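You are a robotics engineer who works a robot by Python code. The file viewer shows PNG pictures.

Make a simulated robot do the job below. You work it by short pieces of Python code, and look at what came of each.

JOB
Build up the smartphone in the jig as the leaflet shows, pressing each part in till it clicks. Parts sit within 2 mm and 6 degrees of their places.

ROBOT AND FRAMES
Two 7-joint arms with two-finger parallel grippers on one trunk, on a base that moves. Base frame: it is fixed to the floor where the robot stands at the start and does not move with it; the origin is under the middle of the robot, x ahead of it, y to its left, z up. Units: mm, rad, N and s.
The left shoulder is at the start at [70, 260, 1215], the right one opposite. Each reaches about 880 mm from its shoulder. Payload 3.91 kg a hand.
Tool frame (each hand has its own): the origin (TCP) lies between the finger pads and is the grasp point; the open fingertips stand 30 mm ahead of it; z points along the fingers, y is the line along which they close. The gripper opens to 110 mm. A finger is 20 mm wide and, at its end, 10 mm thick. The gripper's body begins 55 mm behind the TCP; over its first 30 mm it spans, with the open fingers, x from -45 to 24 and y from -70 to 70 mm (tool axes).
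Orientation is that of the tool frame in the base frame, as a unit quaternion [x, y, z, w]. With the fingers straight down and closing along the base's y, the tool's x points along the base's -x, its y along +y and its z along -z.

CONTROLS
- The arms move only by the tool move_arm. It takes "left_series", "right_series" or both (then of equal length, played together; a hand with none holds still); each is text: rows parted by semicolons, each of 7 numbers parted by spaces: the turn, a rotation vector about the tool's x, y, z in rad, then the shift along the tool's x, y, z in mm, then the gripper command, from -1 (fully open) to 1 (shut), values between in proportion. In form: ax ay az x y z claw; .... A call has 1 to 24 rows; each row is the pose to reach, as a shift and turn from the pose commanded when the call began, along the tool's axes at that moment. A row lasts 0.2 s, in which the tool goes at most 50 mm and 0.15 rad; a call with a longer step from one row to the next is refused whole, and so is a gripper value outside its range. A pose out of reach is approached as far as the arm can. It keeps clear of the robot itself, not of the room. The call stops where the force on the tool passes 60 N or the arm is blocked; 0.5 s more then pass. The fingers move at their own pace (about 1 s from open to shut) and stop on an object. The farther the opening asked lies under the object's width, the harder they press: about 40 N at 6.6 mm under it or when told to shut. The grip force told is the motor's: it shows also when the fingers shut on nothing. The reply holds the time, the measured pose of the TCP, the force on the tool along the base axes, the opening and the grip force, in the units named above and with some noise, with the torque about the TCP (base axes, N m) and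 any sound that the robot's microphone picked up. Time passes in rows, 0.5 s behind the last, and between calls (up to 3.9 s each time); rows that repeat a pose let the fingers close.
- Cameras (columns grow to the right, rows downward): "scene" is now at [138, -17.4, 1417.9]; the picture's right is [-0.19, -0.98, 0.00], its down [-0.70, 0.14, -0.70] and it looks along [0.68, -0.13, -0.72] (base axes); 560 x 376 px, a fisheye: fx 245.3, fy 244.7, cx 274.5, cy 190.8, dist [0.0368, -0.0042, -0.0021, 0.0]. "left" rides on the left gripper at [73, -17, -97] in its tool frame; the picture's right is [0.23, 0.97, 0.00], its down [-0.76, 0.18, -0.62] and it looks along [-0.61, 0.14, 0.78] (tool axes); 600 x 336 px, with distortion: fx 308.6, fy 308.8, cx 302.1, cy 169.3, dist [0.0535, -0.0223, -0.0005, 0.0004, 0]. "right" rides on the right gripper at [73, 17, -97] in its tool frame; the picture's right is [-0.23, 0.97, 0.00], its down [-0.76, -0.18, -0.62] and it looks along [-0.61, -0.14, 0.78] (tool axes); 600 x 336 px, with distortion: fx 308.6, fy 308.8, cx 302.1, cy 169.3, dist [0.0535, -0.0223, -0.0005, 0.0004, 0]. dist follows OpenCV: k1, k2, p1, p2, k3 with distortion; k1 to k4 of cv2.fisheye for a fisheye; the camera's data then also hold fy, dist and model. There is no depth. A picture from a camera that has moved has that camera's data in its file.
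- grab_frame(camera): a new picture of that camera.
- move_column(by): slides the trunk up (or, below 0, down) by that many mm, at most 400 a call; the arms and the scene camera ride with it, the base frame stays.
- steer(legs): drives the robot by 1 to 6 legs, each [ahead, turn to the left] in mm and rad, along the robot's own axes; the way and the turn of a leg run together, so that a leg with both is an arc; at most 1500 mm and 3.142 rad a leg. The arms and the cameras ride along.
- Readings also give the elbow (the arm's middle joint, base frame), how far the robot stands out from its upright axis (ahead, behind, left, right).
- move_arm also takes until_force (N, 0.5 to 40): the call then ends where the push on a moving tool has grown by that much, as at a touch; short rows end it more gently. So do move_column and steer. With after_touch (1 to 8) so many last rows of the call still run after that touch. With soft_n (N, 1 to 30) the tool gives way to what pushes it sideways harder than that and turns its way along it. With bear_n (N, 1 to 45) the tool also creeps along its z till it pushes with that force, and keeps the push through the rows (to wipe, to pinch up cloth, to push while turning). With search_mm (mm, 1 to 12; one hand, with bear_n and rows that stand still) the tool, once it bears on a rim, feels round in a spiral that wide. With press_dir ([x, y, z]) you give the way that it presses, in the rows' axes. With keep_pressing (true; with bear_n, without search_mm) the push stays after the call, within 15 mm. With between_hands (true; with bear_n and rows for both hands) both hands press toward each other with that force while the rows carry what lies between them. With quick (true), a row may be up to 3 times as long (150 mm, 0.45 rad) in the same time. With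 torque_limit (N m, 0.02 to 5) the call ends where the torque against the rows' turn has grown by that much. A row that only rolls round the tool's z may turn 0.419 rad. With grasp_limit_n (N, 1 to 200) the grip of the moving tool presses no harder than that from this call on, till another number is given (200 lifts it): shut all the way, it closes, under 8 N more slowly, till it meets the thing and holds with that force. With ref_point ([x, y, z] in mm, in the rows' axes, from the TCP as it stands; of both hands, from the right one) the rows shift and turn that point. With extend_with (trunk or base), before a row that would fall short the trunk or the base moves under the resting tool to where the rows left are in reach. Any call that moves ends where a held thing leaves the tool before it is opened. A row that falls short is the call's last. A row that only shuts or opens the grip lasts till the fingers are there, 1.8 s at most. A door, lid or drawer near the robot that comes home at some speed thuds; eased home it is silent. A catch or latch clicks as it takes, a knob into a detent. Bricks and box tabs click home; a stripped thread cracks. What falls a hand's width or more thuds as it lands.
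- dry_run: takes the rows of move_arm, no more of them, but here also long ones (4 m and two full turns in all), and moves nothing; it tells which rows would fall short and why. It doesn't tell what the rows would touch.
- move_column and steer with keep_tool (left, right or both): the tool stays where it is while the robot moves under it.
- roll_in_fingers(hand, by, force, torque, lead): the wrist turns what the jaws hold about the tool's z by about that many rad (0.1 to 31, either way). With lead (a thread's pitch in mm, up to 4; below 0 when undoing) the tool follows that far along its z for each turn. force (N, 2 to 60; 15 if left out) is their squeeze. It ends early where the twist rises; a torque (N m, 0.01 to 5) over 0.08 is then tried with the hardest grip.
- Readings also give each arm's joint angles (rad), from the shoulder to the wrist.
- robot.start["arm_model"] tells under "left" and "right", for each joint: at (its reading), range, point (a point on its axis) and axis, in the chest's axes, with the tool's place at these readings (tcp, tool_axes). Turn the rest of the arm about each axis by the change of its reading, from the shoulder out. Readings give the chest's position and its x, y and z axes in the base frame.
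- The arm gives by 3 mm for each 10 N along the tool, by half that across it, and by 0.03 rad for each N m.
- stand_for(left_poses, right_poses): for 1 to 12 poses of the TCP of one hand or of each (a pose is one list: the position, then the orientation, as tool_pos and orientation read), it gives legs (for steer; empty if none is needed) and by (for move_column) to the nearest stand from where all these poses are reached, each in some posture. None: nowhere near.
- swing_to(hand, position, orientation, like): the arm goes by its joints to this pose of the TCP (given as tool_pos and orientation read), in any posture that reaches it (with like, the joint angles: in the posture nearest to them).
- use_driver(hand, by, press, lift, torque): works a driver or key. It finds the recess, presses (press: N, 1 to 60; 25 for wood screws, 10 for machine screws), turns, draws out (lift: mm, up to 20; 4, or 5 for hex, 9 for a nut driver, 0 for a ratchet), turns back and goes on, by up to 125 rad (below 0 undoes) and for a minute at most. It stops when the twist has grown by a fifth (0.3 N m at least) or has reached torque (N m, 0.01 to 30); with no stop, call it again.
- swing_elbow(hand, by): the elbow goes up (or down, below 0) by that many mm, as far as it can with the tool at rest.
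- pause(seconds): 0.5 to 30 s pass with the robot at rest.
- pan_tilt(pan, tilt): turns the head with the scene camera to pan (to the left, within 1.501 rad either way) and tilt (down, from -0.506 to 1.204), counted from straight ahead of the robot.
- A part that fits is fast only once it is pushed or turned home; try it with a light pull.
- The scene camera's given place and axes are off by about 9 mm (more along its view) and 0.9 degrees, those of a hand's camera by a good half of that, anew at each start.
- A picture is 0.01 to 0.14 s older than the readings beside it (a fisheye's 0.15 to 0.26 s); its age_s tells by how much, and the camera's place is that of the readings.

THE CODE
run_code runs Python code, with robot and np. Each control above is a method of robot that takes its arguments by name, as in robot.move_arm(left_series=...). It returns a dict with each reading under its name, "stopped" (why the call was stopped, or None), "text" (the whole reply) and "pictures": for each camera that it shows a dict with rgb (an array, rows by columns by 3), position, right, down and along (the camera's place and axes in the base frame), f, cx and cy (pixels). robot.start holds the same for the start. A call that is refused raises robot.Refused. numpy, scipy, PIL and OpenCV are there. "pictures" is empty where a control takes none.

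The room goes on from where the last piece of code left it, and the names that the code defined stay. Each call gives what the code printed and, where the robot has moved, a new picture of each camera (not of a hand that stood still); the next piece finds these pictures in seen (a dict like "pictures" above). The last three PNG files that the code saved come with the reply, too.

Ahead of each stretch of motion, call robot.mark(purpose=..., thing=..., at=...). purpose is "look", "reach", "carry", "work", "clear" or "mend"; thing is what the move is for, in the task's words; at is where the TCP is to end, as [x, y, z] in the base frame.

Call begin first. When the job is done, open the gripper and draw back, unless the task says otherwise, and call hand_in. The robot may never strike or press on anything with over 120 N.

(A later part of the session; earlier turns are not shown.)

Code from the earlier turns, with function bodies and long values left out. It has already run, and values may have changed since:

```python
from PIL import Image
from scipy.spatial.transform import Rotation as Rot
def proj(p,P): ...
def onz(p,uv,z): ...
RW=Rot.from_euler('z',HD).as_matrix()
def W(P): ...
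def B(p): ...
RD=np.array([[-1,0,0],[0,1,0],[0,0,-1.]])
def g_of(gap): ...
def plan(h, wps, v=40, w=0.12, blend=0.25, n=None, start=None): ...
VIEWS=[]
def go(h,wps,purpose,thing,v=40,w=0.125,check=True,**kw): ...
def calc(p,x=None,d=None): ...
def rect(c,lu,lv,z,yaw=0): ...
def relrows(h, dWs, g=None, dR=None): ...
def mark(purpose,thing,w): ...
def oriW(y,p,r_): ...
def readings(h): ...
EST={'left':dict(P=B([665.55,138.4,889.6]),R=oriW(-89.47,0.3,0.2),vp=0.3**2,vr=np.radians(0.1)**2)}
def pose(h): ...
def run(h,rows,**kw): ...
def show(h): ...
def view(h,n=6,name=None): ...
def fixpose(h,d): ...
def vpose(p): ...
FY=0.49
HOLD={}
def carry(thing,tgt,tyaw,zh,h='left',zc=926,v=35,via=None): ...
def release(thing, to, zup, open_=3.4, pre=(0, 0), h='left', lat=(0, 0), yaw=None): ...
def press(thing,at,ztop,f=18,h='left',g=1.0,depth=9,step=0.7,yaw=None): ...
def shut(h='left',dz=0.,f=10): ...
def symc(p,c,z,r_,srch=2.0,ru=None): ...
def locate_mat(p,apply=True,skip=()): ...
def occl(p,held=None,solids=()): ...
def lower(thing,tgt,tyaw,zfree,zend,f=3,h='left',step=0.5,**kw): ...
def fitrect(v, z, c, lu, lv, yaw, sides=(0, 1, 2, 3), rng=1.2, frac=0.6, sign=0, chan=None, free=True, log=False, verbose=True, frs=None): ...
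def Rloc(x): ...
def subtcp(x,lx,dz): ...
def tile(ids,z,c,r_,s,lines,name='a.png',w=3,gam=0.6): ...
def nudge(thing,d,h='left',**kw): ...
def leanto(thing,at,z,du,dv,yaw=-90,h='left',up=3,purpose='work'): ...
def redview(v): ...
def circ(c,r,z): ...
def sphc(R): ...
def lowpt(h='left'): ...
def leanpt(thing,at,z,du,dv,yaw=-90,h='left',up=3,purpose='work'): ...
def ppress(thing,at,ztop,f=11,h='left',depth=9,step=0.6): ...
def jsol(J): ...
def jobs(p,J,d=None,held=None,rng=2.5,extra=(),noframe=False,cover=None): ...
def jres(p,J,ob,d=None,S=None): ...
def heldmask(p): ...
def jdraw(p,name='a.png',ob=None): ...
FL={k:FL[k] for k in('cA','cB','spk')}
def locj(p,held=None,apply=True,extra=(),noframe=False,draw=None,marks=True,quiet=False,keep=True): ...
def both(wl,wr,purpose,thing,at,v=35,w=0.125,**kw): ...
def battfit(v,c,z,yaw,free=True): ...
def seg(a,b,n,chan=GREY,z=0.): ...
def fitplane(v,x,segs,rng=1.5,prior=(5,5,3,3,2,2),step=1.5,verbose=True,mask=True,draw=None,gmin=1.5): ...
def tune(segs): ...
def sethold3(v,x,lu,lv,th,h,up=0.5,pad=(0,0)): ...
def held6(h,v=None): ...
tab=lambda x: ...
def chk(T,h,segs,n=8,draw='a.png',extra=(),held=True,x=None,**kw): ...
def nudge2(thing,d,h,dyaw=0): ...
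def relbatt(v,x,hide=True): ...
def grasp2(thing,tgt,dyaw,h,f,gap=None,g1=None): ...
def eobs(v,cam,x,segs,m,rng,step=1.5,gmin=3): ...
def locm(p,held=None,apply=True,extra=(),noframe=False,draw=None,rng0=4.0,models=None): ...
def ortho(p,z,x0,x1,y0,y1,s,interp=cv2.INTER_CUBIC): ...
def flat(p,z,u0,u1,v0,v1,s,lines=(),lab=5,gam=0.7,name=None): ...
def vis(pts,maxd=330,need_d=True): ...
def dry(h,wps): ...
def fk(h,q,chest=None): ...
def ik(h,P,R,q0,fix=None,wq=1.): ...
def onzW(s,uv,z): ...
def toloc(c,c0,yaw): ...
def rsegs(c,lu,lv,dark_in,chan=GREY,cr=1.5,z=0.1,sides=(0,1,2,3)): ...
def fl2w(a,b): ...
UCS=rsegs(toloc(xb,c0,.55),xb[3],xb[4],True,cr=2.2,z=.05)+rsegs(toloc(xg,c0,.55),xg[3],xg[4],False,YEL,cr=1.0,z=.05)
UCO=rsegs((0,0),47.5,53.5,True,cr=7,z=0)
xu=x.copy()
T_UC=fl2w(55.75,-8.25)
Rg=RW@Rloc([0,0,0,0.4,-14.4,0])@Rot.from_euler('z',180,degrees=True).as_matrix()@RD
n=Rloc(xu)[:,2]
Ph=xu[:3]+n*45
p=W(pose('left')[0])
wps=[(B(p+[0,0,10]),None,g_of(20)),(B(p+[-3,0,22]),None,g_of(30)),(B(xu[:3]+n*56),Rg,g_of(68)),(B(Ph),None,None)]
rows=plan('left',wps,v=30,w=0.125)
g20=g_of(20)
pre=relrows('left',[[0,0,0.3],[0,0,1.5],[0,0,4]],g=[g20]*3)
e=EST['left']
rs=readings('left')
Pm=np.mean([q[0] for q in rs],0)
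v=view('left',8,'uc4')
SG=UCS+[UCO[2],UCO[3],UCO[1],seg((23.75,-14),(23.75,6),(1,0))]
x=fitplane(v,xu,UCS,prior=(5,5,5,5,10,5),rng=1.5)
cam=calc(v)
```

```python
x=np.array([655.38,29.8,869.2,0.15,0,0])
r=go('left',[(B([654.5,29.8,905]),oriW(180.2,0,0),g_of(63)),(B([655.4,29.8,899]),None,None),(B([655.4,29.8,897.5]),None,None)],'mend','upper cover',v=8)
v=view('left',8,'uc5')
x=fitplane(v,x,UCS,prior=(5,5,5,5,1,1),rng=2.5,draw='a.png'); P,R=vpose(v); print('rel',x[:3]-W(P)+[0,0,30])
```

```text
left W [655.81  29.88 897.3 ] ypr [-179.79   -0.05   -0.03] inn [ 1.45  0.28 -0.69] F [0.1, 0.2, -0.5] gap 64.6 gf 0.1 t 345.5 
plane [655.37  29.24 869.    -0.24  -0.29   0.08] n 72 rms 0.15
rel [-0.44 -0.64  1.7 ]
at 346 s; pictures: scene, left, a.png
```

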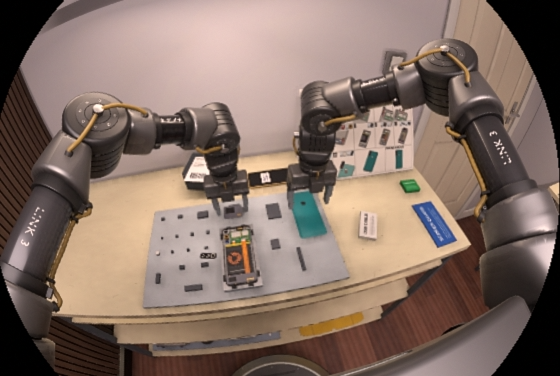

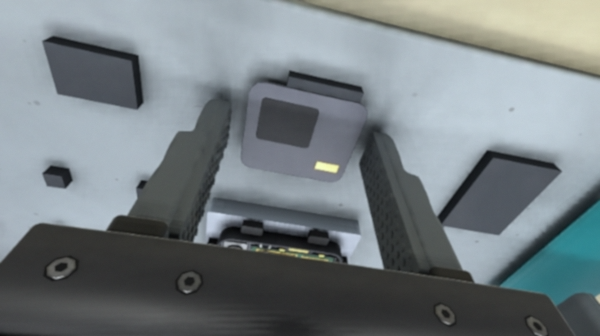

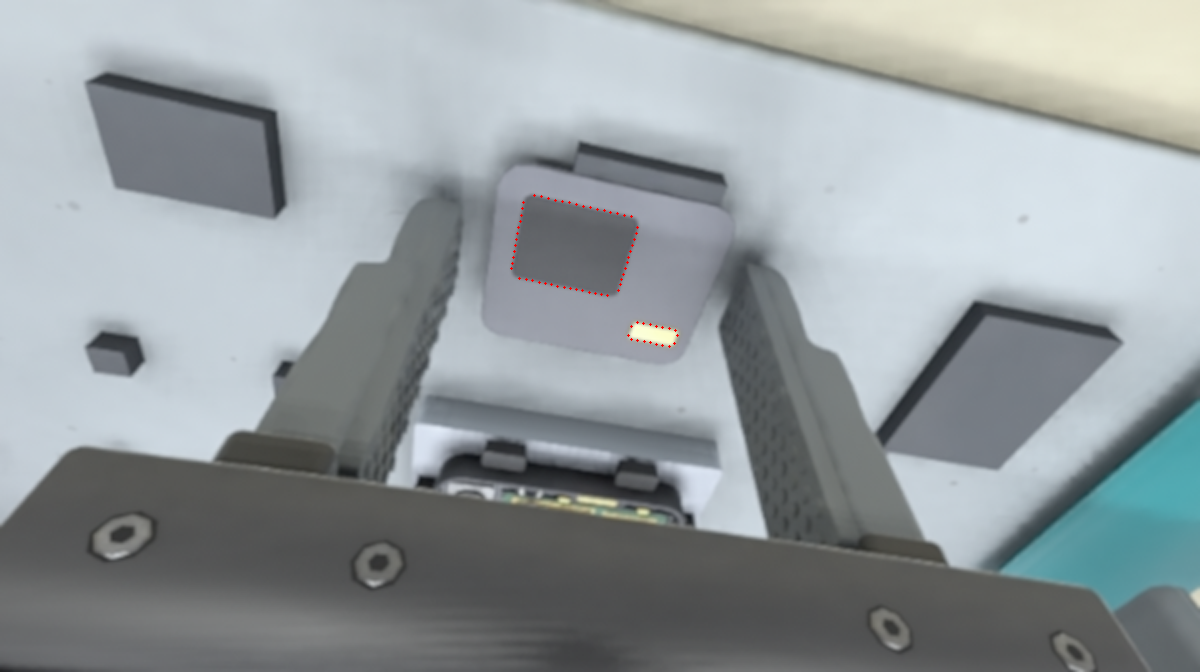

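```python
v=view('left',8,'uc5')
x=fitplane(v,x,UCS,prior=(5,5,5,5,1,1),rng=1.5); P,R=vpose(v); rel=x[:3]-W(P)+[0,0,30]; print('rel',rel)
if rel[2]>1.1:
    mark('mend','upper cover',W(P))
    r=shut('left',0.,9)
    v=view('left',8,'uc6'); x=fitplane(v,x,UCS,prior=(5,5,5,5,3,3),rng=2,draw='a.png'); P,R=vpose(v); print('rel',x[:3]-W(P)+[0,0,30])
```

```text
plane [655.38  29.24 869.02  -0.24  -0.31   0.05] n 72 rms 0.15
rel [-0.43 -0.64  1.71]
left W [655.88  29.85 896.87] ypr [-179.78   -0.09   -0.06] inn [ 0.23 -0.08 -1.41] F [-0.3, 0.1, 0.3] gap 53.0 gf 10.7 t 346.8 
plane [655.67  29.83 870.05  -0.16  -0.34   2.24] n 72 rms 0.11
rel [-0.2  -0.03  3.17]
at 347 s; pictures: scene, left, a.png
```

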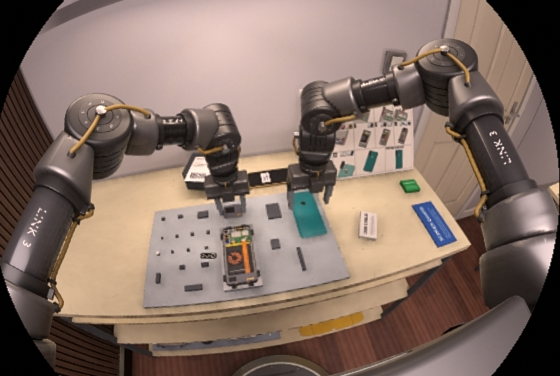

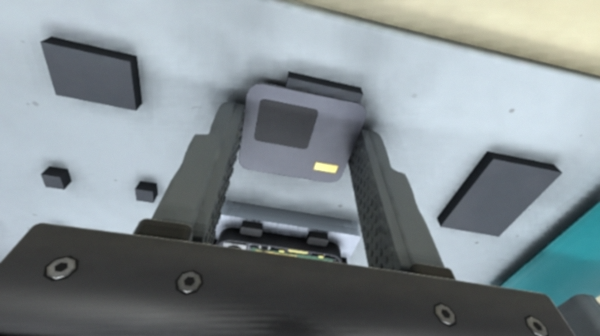

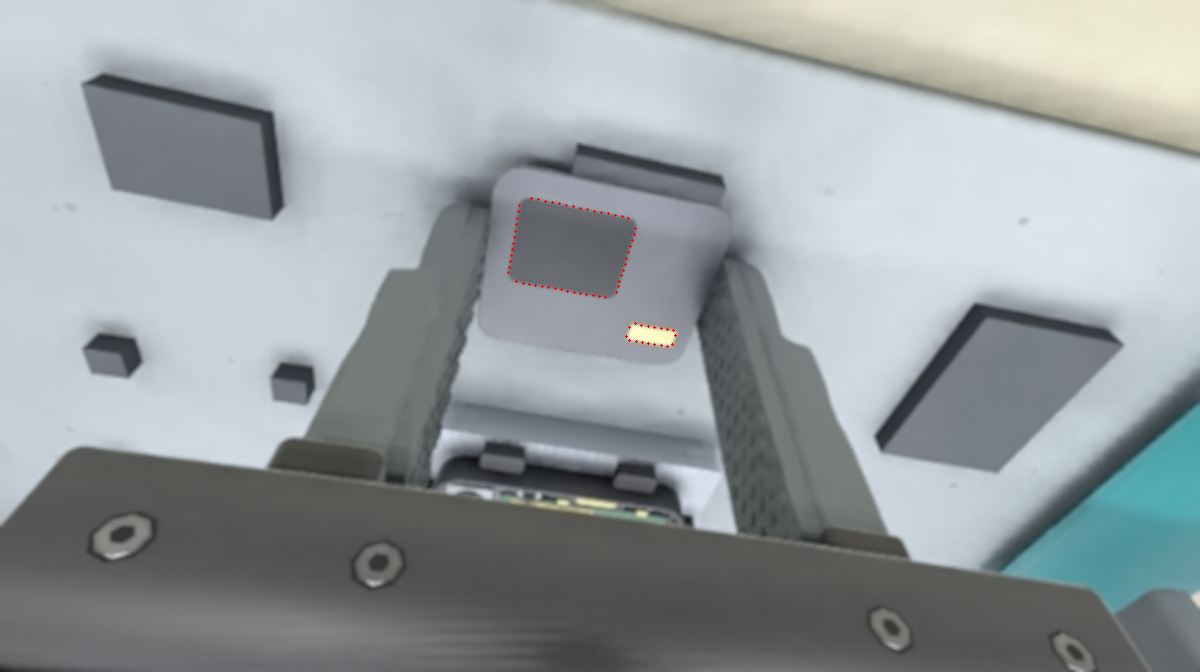

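```python
sethold3(v,x,47.5,53.5,1.0,'left')
r=carry('upper cover',T_UC,FY,917,'left')
v=view('left',8); locj(v,HOLD['left']['box'],draw='a.png',marks=False,apply=False); show('left'); dj=v['d'].copy()
x=fitplane(v,held6('left',v),UCS,prior=(5,5,1,3,2,2),mask=False,draw='b.png'); print('err',x[:2]-T_UC,x[3]-FY,held6('left',v))
locm(v,HOLD['left']['box'],apply=False,draw='c.png'); print(held6('left',v))
```

```text
in hand [-0.16  0.05 26.83] rel yaw 179.63
left W [564.18  16.44 915.86] ypr [-179.21   -0.03   -0.07] inn [-0.32  1.22 -1.98] F [-0.1, -0.1, -0.1] gap 52.6 gf 10.2 t 348.3 
jig fix n 52 marks 0 rms 0.35 d [-0.59 -0.34  0.66] [-0.04  0.05  0.33] sd [0.1  0.09 0.22]
left W [564.18  16.44 915.86] ypr [-179.21   -0.03   -0.07] inn [-0.32  1.22 -1.98] F [-0.1, -0.1, -0.1] gap 52.6 gf 10.2 t 348.3 
plane [563.26  16.04 889.5    0.79  -0.2    2.03] n 72 rms 0.13
err [-0.94  0.36] 0.2979495188118739 [563.4   16.06 889.7    0.74  -0.36   2.22]
fix: jig 52 edges 23 marks 0 rms 0.50 d [-0.8  -0.28  0.26] [-0.04 -0.15  0.23] sd [0.11 0.1  0.2 ]
[563.28  16.12 889.3    0.65  -0.56   2.22]
at 348 s; pictures: scene, left, a.png, b.png, c.png
```

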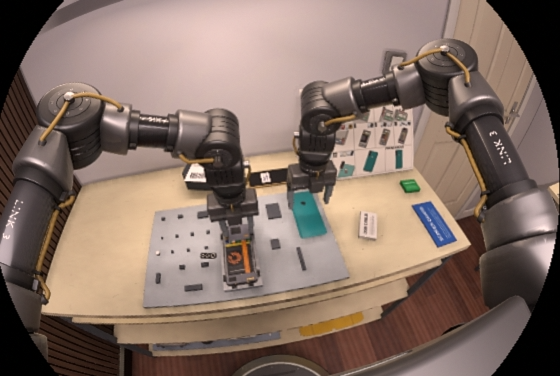

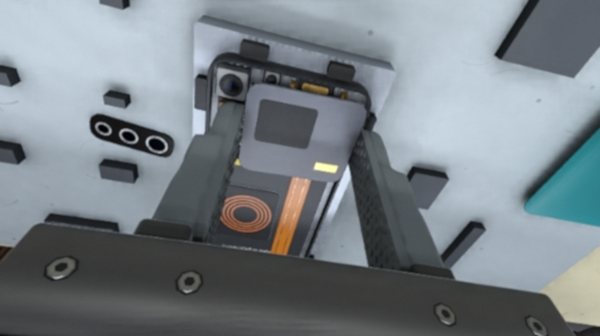

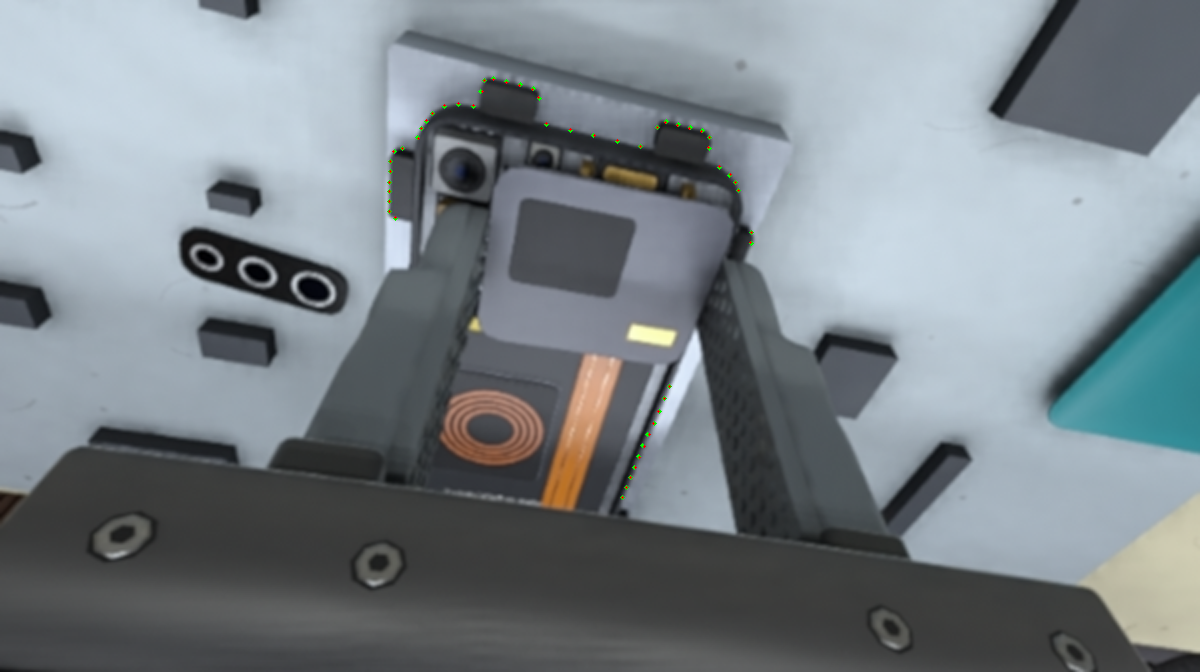

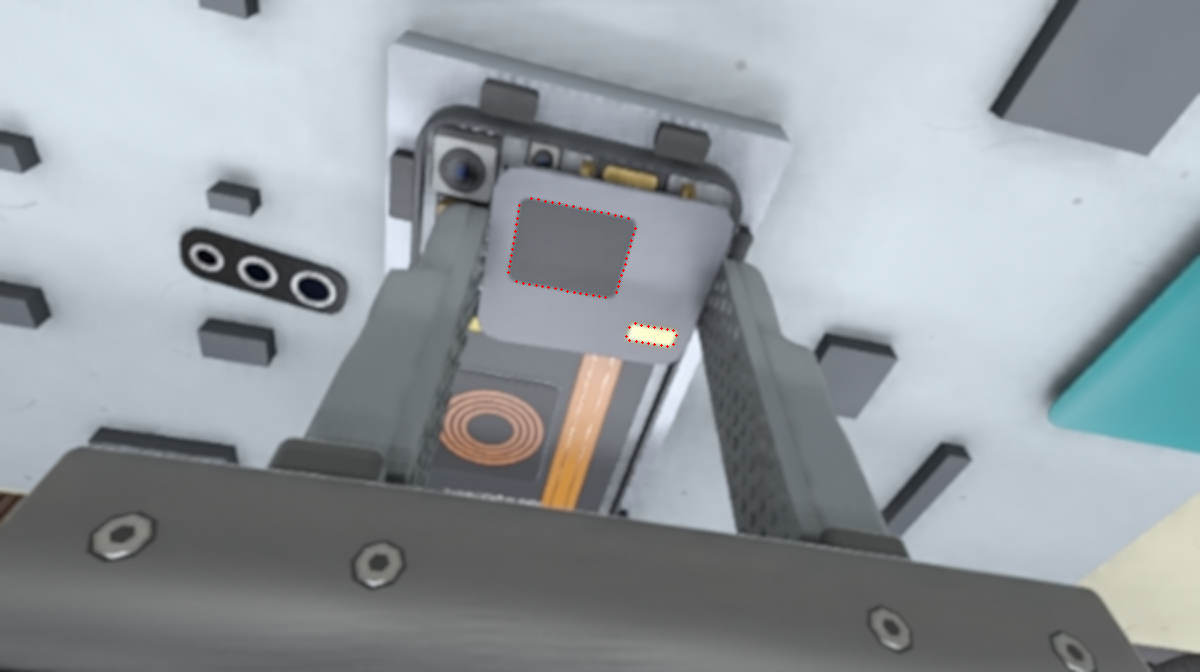

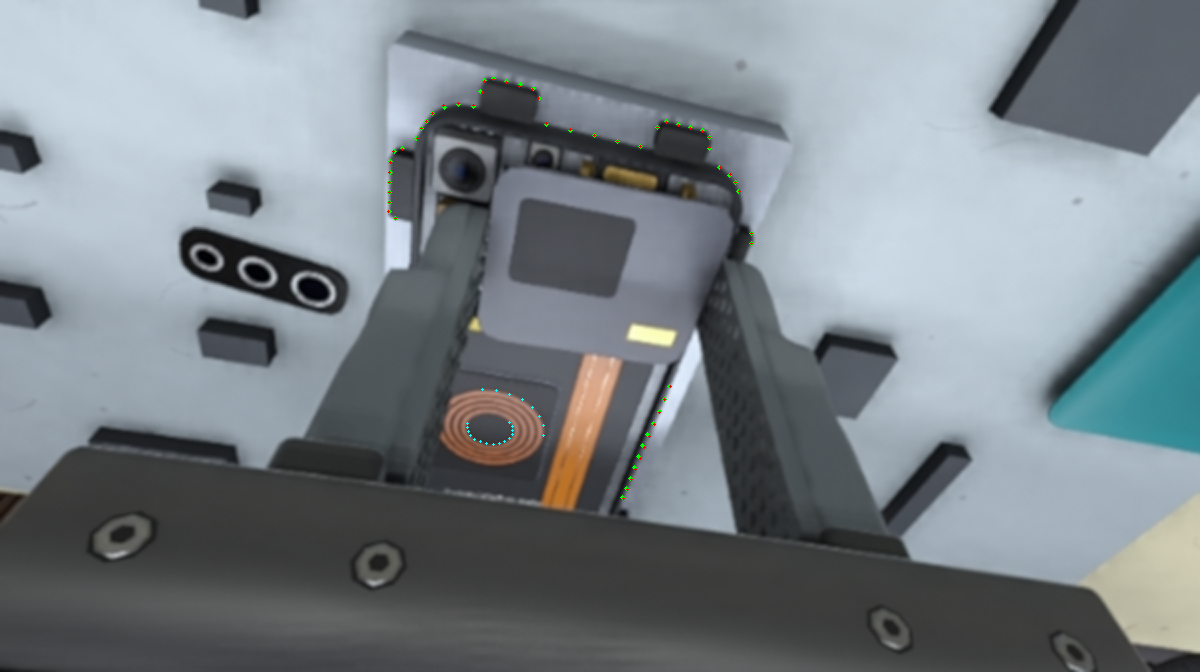

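```python
v['d']=dj
for nm,c,rv,ru in[('lA',(578.47,51.0,881.5),5.3,5.3),('ear',(584.75,13.95,878.6),5.5,2.2)]:
    o=symc(v,c[:2],c[2],rv,srch=1.2,ru=ru); print(nm,o[0]-c[:2],o[1])
fixpose('left',dj+np.r_[-0.1,0,-0.2,0,0,0]); show('left')
r=lower('upper cover',T_UC,FY,883.3,879.5,f=2.5,h='left')
v=view('left',8); locj(v,HOLD['left']['box'],draw='a.png',marks=False); show('left')
x=fitplane(v,held6('left'),UCS,prior=(5,5,1,3,2,2),mask=False); print('err',x[:2]-T_UC,x[3]-FY,held6('left'))
o=symc(v,(578.47,51.0),881.5,5.3,srch=1.2); print('lA',o[0]-(578.47,51.0),o[1])
a=flat(v,882,530,600,-22,70,12,lines=[rect(T_UC,47.5,53.5,881.5,FY),rect([508.39,23.46],164.08,74.64,881.5,FY)],name='b.png')
```

```text
lA [-1.24 -1.65] 0.1703130006790161
ear [0.37 0.53] 0.2994702458381653
left W [563.5   16.1  916.32] ypr [-178.88   -0.07   -0.04] inn [-0.32  1.22 -1.98] F [-0.1, -0.1, -0.1] gap 52.6 gf 10.2 t 348.3 
left W [564.63  15.81 911.79] ypr [-178.98   -0.08   -0.05] inn [ 1.21  0.46 -0.14] F [-1.0, 0.2, 1.0] gap 52.6 gf 10.4 t 350.1 STOP stopped in row 6 (left hand): the force on the tool changed 
jig fix n 49 marks 0 rms 0.41 d [ 0.66 -0.35  0.57] [-0.04  0.02  0.09] sd [0.1  0.09 0.22]
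left W [565.29  15.46 912.36] ypr [-178.89   -0.1    -0.02] inn [ 1.21  0.46 -0.14] F [-1.0, 0.2, 1.0] gap 52.6 gf 10.4 t 350.1 STOP stopped in row 6 (left hand): the force on the tool changed 
plane [564.96  15.39 885.37   0.79  -0.2    2.02] n 72 rms 0.13
err [ 0.76 -0.3 ] 0.30044645595484454 [565.08  15.41 885.54   0.74  -0.34   2.2 ]
lA [-1.45 -1.4 ] 0.24715012311935425
at 350 s; pictures: scene, left, a.png, b.png
```

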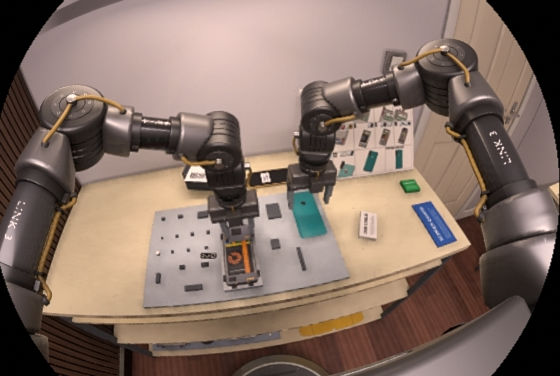

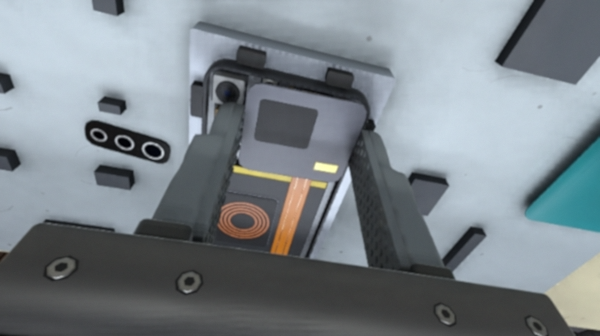

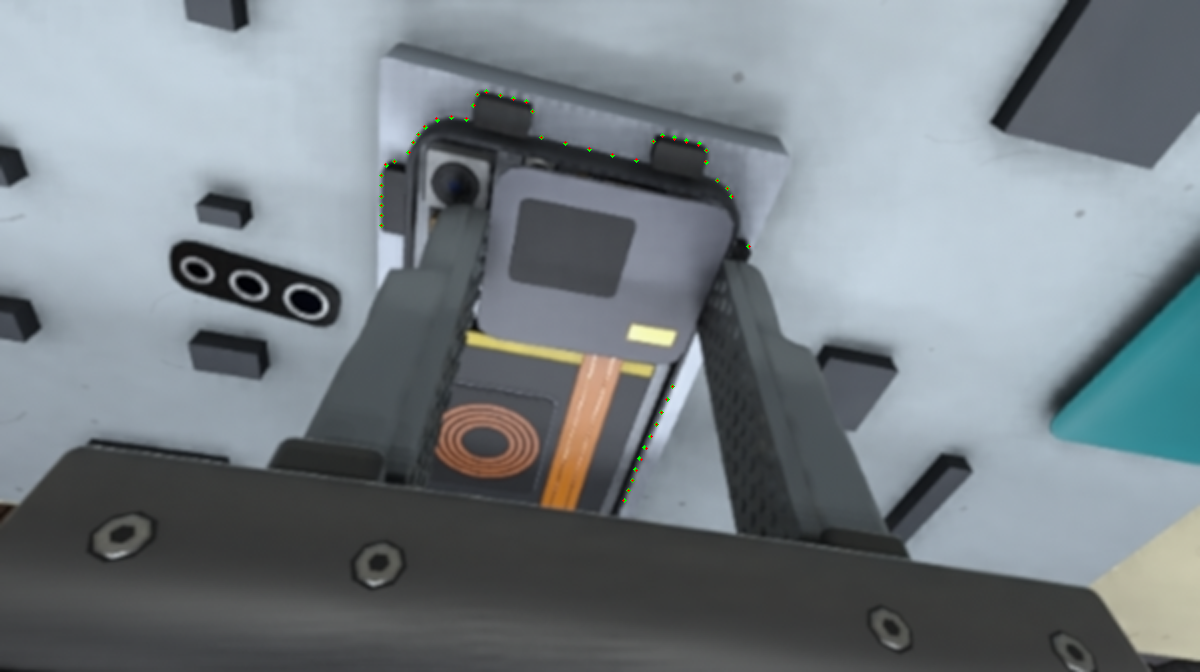

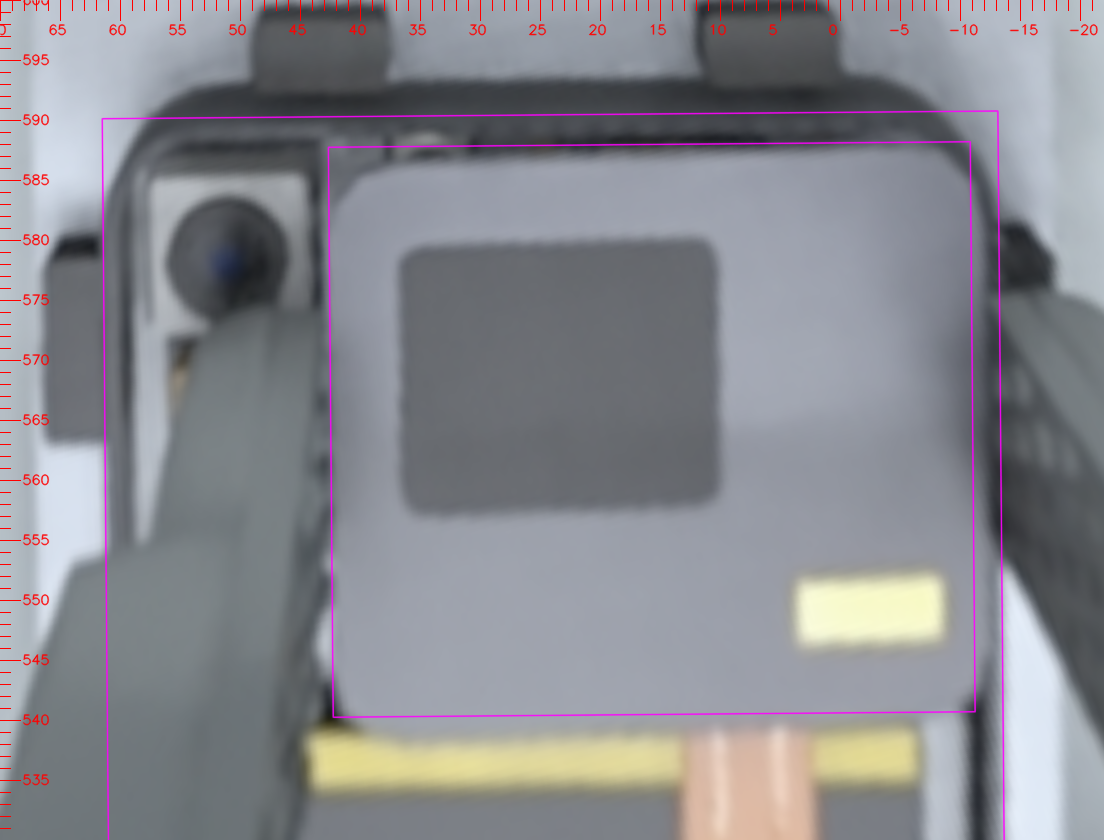

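```python
r=nudge2('upper cover',(-0.85,0.35,0.2),'left')
v=view('left',8); locj(v,HOLD['left']['box'],marks=False); show('left')
x=fitplane(v,held6('left'),UCS,prior=(5,5,1,3,2,2),mask=False); print('err',x[:2]-T_UC,x[3]-FY,held6('left'))
```

```text
jig fix n 49 marks 0 rms 0.39 d [ 0.19 -0.34  0.13] [-0.03  0.02  0.03] sd [0.1  0.09 0.22]
left W [564.73  15.57 912.47] ypr [-178.95   -0.12   -0.  ] inn [ 0.61  0.58 -1.34] F [0.2, 0.7, 0.2] gap 52.6 gf 10.6 t 350.5 
plane [564.4   15.49 885.48   0.71  -0.17   2.02] n 72 rms 0.13
err [ 0.19 -0.19] 0.22371490979766184 [564.52  15.51 885.64   0.68  -0.32   2.19]
at 351 s; pictures: scene
```

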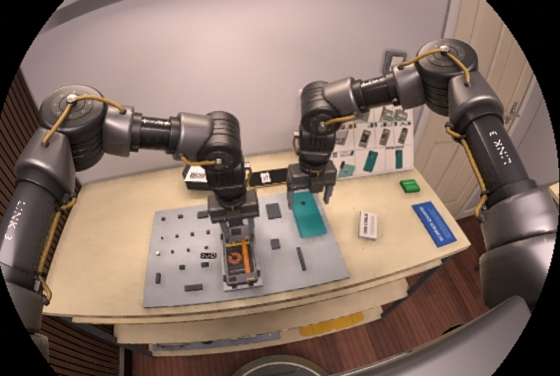

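```python
r=release('upper cover',T_UC,888.0,open_=3.4,h='left')
v=view('left',8); locj(v,None,draw='a.png',marks=False); show('left')
x=fitplane(v,[*T_UC,882.6,FY,0,0],UCS,prior=(5,5,1,3,2,2),mask=True,rng=2); print('err',x[:2]-T_UC,x[3]-FY)
a=flat(v,x[2],530,600,-22,70,12,lines=[rect(T_UC,47.5,53.5,881.5,FY),rect([508.39,23.46],164.08,74.64,881.5,FY)],name='b.png')
```

```text
left W [564.38  15.71 918.02] ypr [-179.02   -0.11   -0.03] inn [0.89 0.14 0.09] F [0.0, 0.1, 0.5] gap 56.0 gf 0.0 t 351.9 
jig fix n 59 marks 0 rms 0.39 d [-0.39 -0.15  0.2 ] [-0.03  0.04  0.1 ] sd [0.1  0.1  0.19]
left W [563.99  15.57 918.22] ypr [-178.92   -0.16    0.  ] inn [0.89 0.14 0.09] F [0.0, 0.1, 0.5] gap 56.0 gf 0.0 t 351.9 
plane [564.29  15.59 883.28   0.82   0.06  -0.12] n 72 rms 0.16
err [ 0.08 -0.1 ] 0.32940397301361213
at 352 s; pictures: scene, left, a.png, b.png
```

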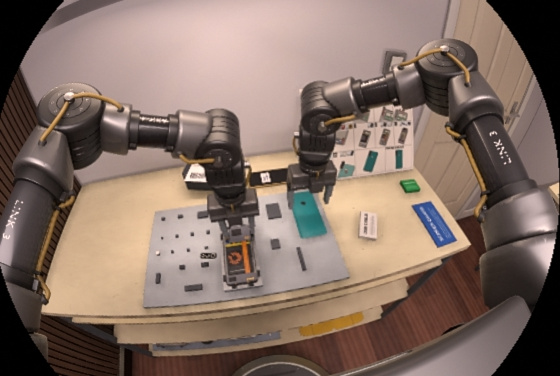

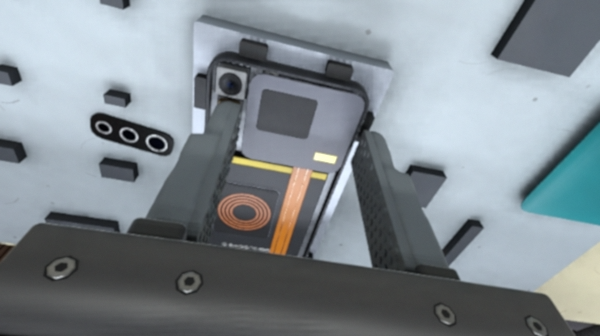

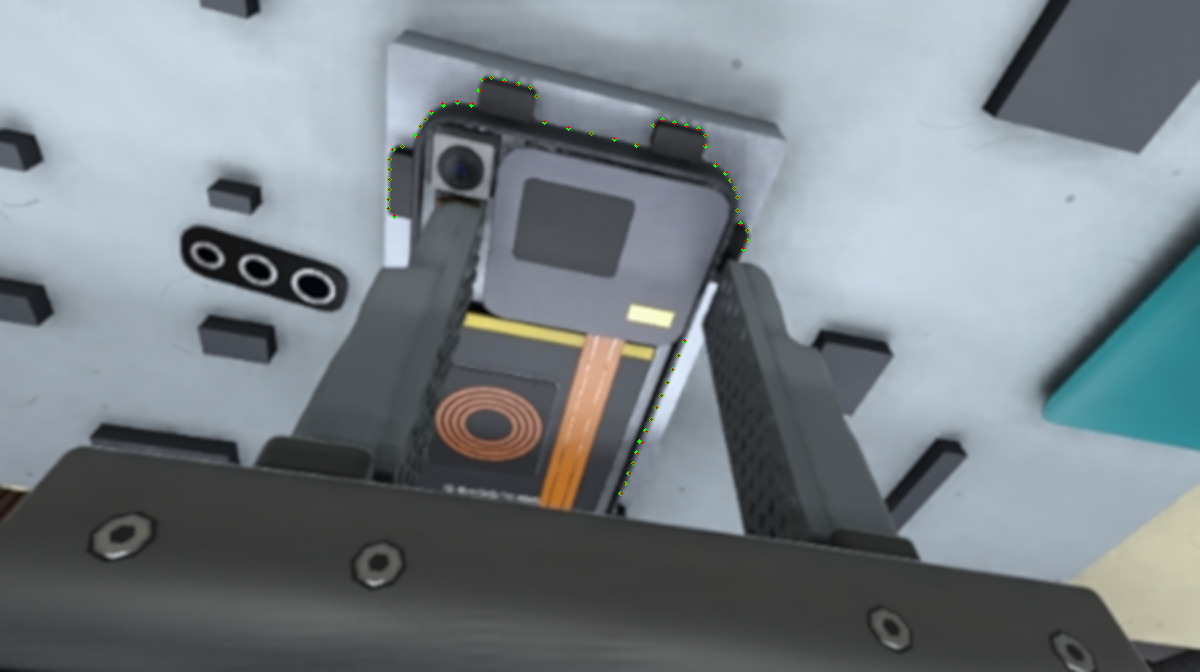

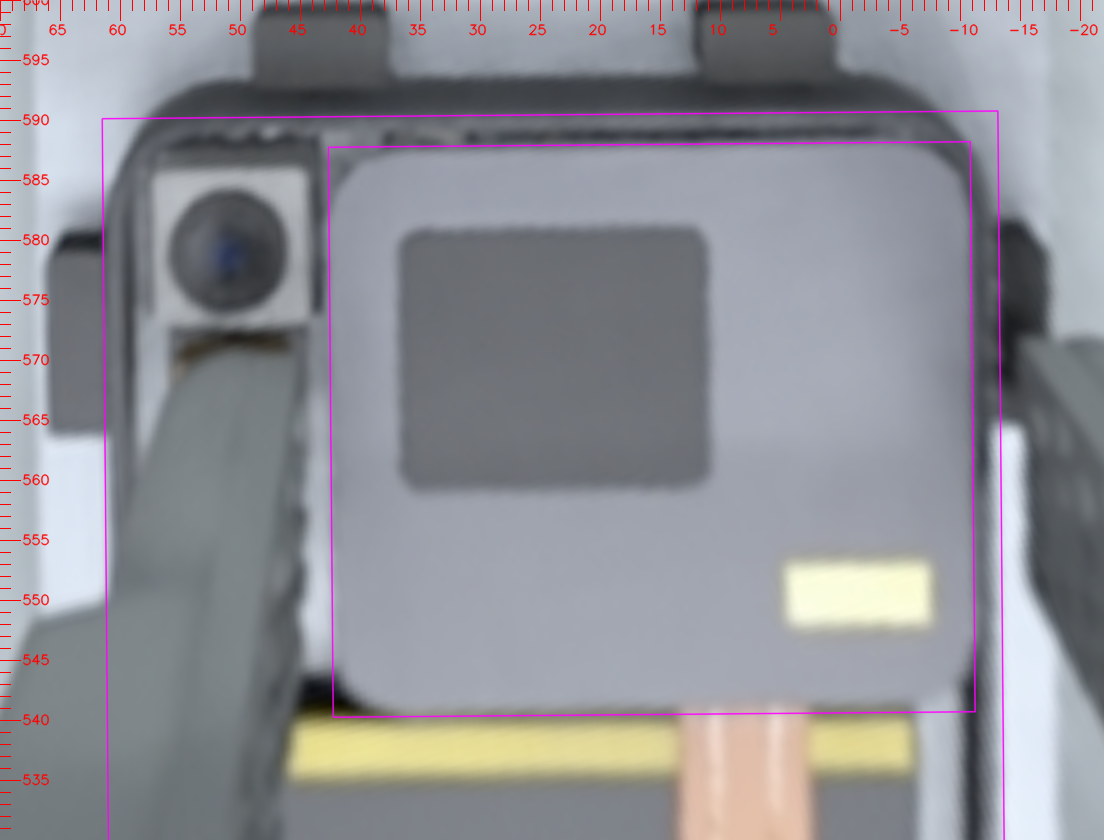

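```python
r=press('upper cover',(564.0,15.3),883.0,f=15,h='left')
print(r.get('heard'))
v=view('left',8); locj(v,None,draw='a.png',marks=False); show('left')
x=fitplane(v,[*T_UC,881.9,FY,0,0],UCS,prior=(5,5,1,3,1,1),mask=True,rng=2); print('err',x[:2]-T_UC,x[3]-FY)
a=flat(v,x[2],530,600,-22,70,12,lines=[rect(T_UC,47.5,53.5,881.5,FY),rect([508.39,23.46],164.08,74.64,881.5,FY)],name='b.png')
```

```text
>> heard: snap
left W [564.11  15.55 909.83] ypr [-178.92   -0.16    0.  ] inn [0.51 1.19 1.16] F [0.0, -0.3, 2.5] gap 0.0 gf 10.4 t 359.2 STOP stopped in row 17 (left hand): the force on the tool changed
snap
jig fix n 67 marks 0 rms 0.34 d [-0.1   0.52  1.83] [-0.02 -0.03 -0.13] sd [0.1  0.08 0.14]
left W [564.01  16.08 911.66] ypr [-179.06   -0.13    0.02] inn [0.51 1.19 1.16] F [0.0, -0.3, 2.5] gap 0.0 gf 10.4 t 359.2 STOP stopped in row 17 (left hand): the force on the tool changed
plane [563.71  15.51 881.42   0.59   0.14   0.11] n 29 rms 0.04
err [-0.5  -0.18] 0.10344194910294269
at 359 s; pictures: scene, left, a.png, b.png
```

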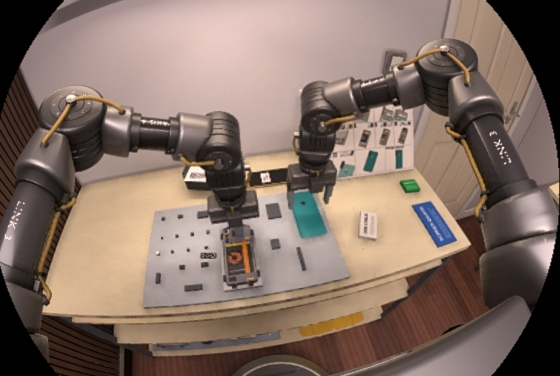

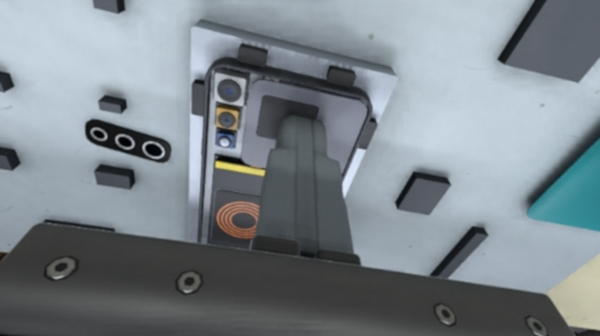

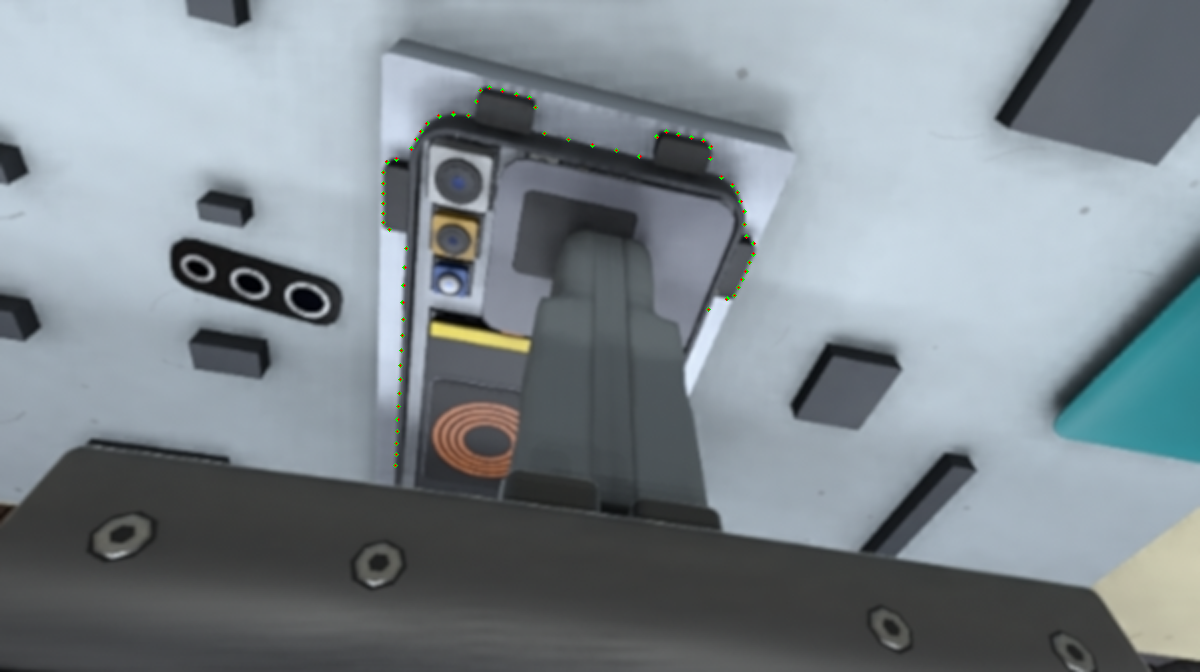

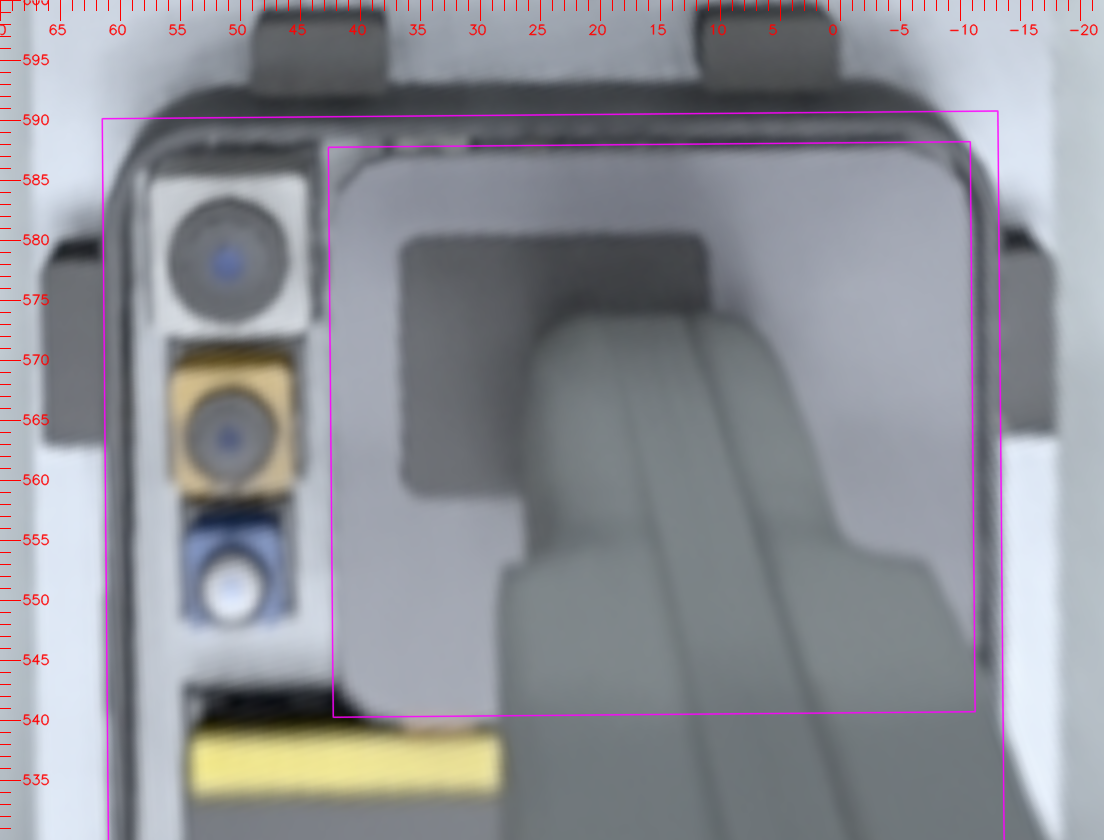

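```python
XUC=x.copy(); vl_last=v
for k in('cA','ear'): FL.pop(k,None)
vr=view('right',8,'bk1'); locate_mat(vr,apply=False,skip=('bz1','bz2','bz3')); print(W(vpose(vr)[0])); dmat=vr.get('d')
locj(vr,None,apply=False,draw='a.png',marks=False); print(W(vpose(vr)[0]))
Image.fromarray(vr['rgb']).resize((1200,672),Image.BICUBIC).save('b.png')
cands=[]
for i,v in enumerate(VIEWS):
    pts=[[530,-139,869],[530,-214,869],[692,-139,869],[692,-214,869],[666,-148,869],[645,-177,869]]
    c=calc(v); uv=proj(c,pts); m=occl(v,None); fr=(np.array(pts)-c['position'])@c['along']
    ok=[int(5<a<595 and 5<b<330 and f>0 and not m[int(b),int(a)]) for (a,b),f in zip(uv,fr)]
    if sum(ok)>=2 and np.linalg.norm(c['position']-[612,-177,869])<300: print(i,v['hand'],ok,c['position'].round(0),'d' in v)
```

```text
few landmarks 0
[ 611.64 -177.6   933.82]
jig fix n 16 marks 0 rms 0.23 d [-0.41  0.06  0.53] [ 0.02 -0.01  0.15] sd [0.8  0.88 0.78]
[ 611.23 -177.54  934.35]
145 right [0, 1, 1, 0, 0, 0] [ 629. -160. 1006.] False
181 right [1, 1, 0, 0, 0, 0] [ 613. -191. 1027.] False
200 right [1, 1, 0, 0, 0, 0] [ 673. -191. 1027.] True
at 359 s; pictures: a.png, b.png
```

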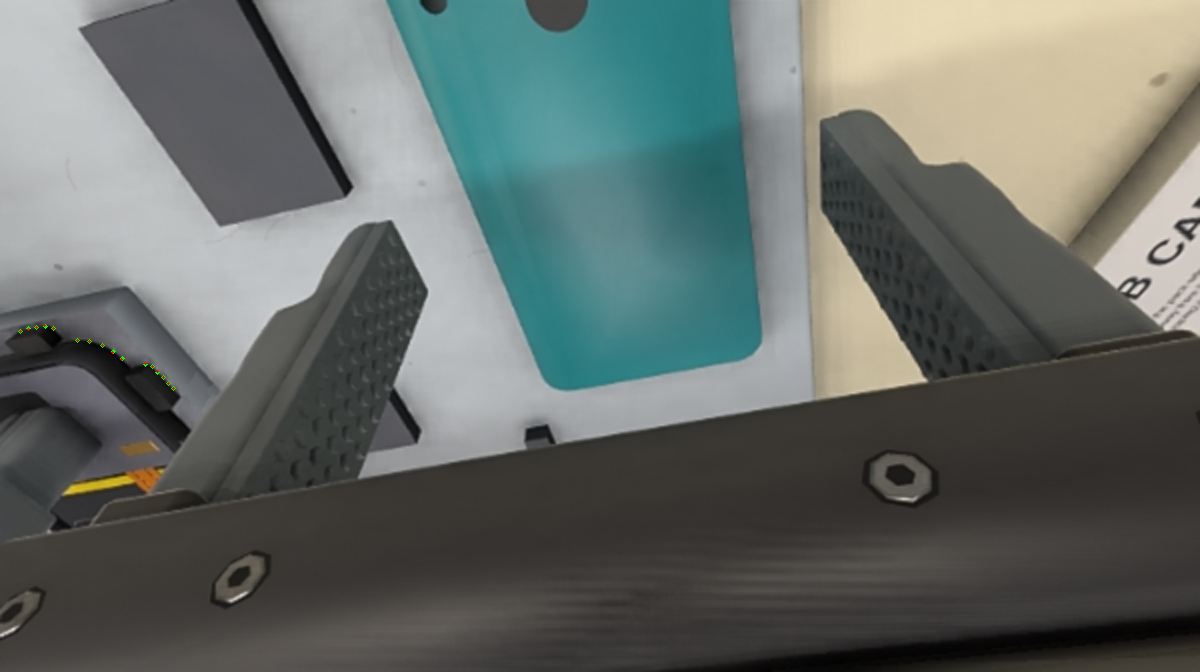

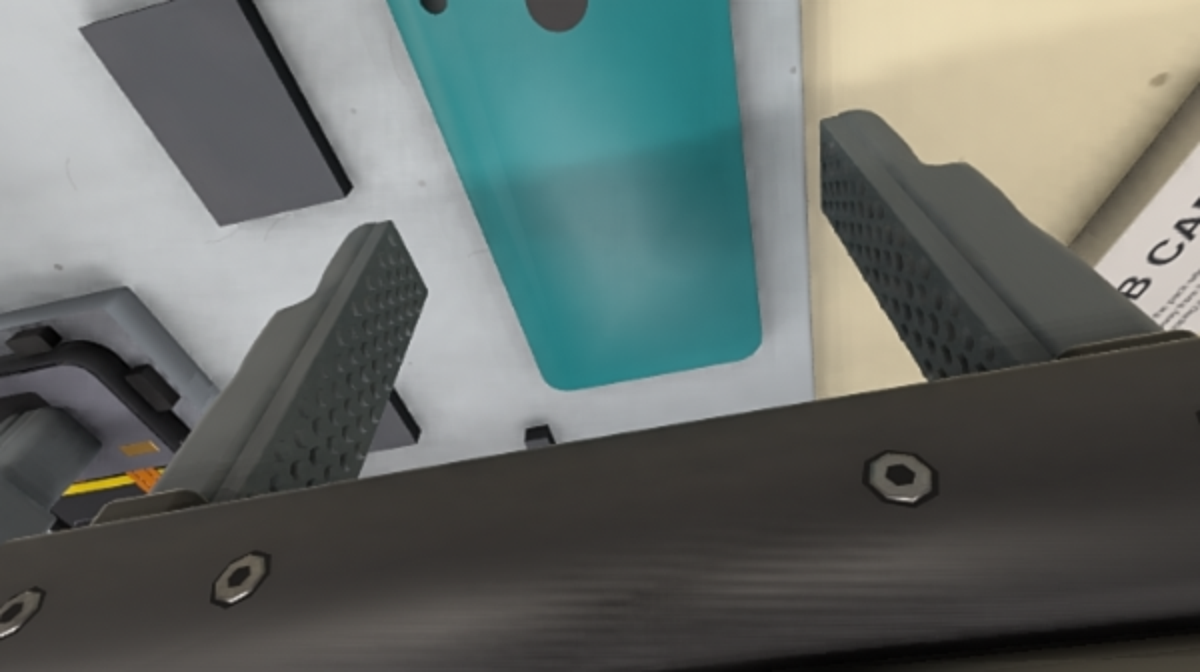

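```python
vr['d']=np.zeros(6)+vr['d']*0.5
TEAL=(-1,0.5,0.5)
ims=[flat(VIEWS[i],869,520,700,-225,-130,4,lab=20) for i in(145,181,200)]
Image.fromarray(np.hstack(ims)).save('a.png')
Image.fromarray(VIEWS[145]['rgb']).resize((1200,672),Image.BICUBIC).save('b.png')
for z in(867,868,869,870):
    print(z)
    fitrect(VIEWS[200],z,(612,-177),164,75,0.5,sides=(1,2,3),sign=1,chan=TEAL,rng=3,frs={1:(-0.85,0.5),3:(-0.85,0.5)})
    fitrect(VIEWS[181],z,(612,-177),164,75,0.5,sides=(1,2,3),sign=1,chan=TEAL,rng=3,frs={1:(-0.85,-0.3),3:(-0.85,-0.3)})
```

```text
867
rect c [ 610.48 -175.2 ] yaw 0.51 size [164.01  75.62] n [ 0 92 37 78] rms 0.04
rect c [ 610.83 -175.61] yaw 0.47 size [164.01  75.78] n [ 0 37 37 28] rms 0.04
868
rect c [ 611.38 -175.3 ] yaw 0.50 size [164.    75.15] n [ 0 92 37 78] rms 0.04
rect c [ 611.36 -175.69] yaw 0.47 size [164.    75.31] n [ 0 37 37 28] rms 0.04
869
rect c [ 612.28 -175.39] yaw 0.50 size [164.    74.68] n [ 0 92 37 77] rms 0.04
rect c [ 611.88 -175.78] yaw 0.47 size [164.    74.83] n [ 0 37 37 28] rms 0.04
870
rect c [ 613.19 -175.48] yaw 0.50 size [163.99  74.2 ] n [ 0 91 37 77] rms 0.04
rect c [ 612.41 -175.87] yaw 0.46 size [164.    74.36] n [ 0 37 37 27] rms 0.04
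at 359 s; pictures: a.png, b.png
```

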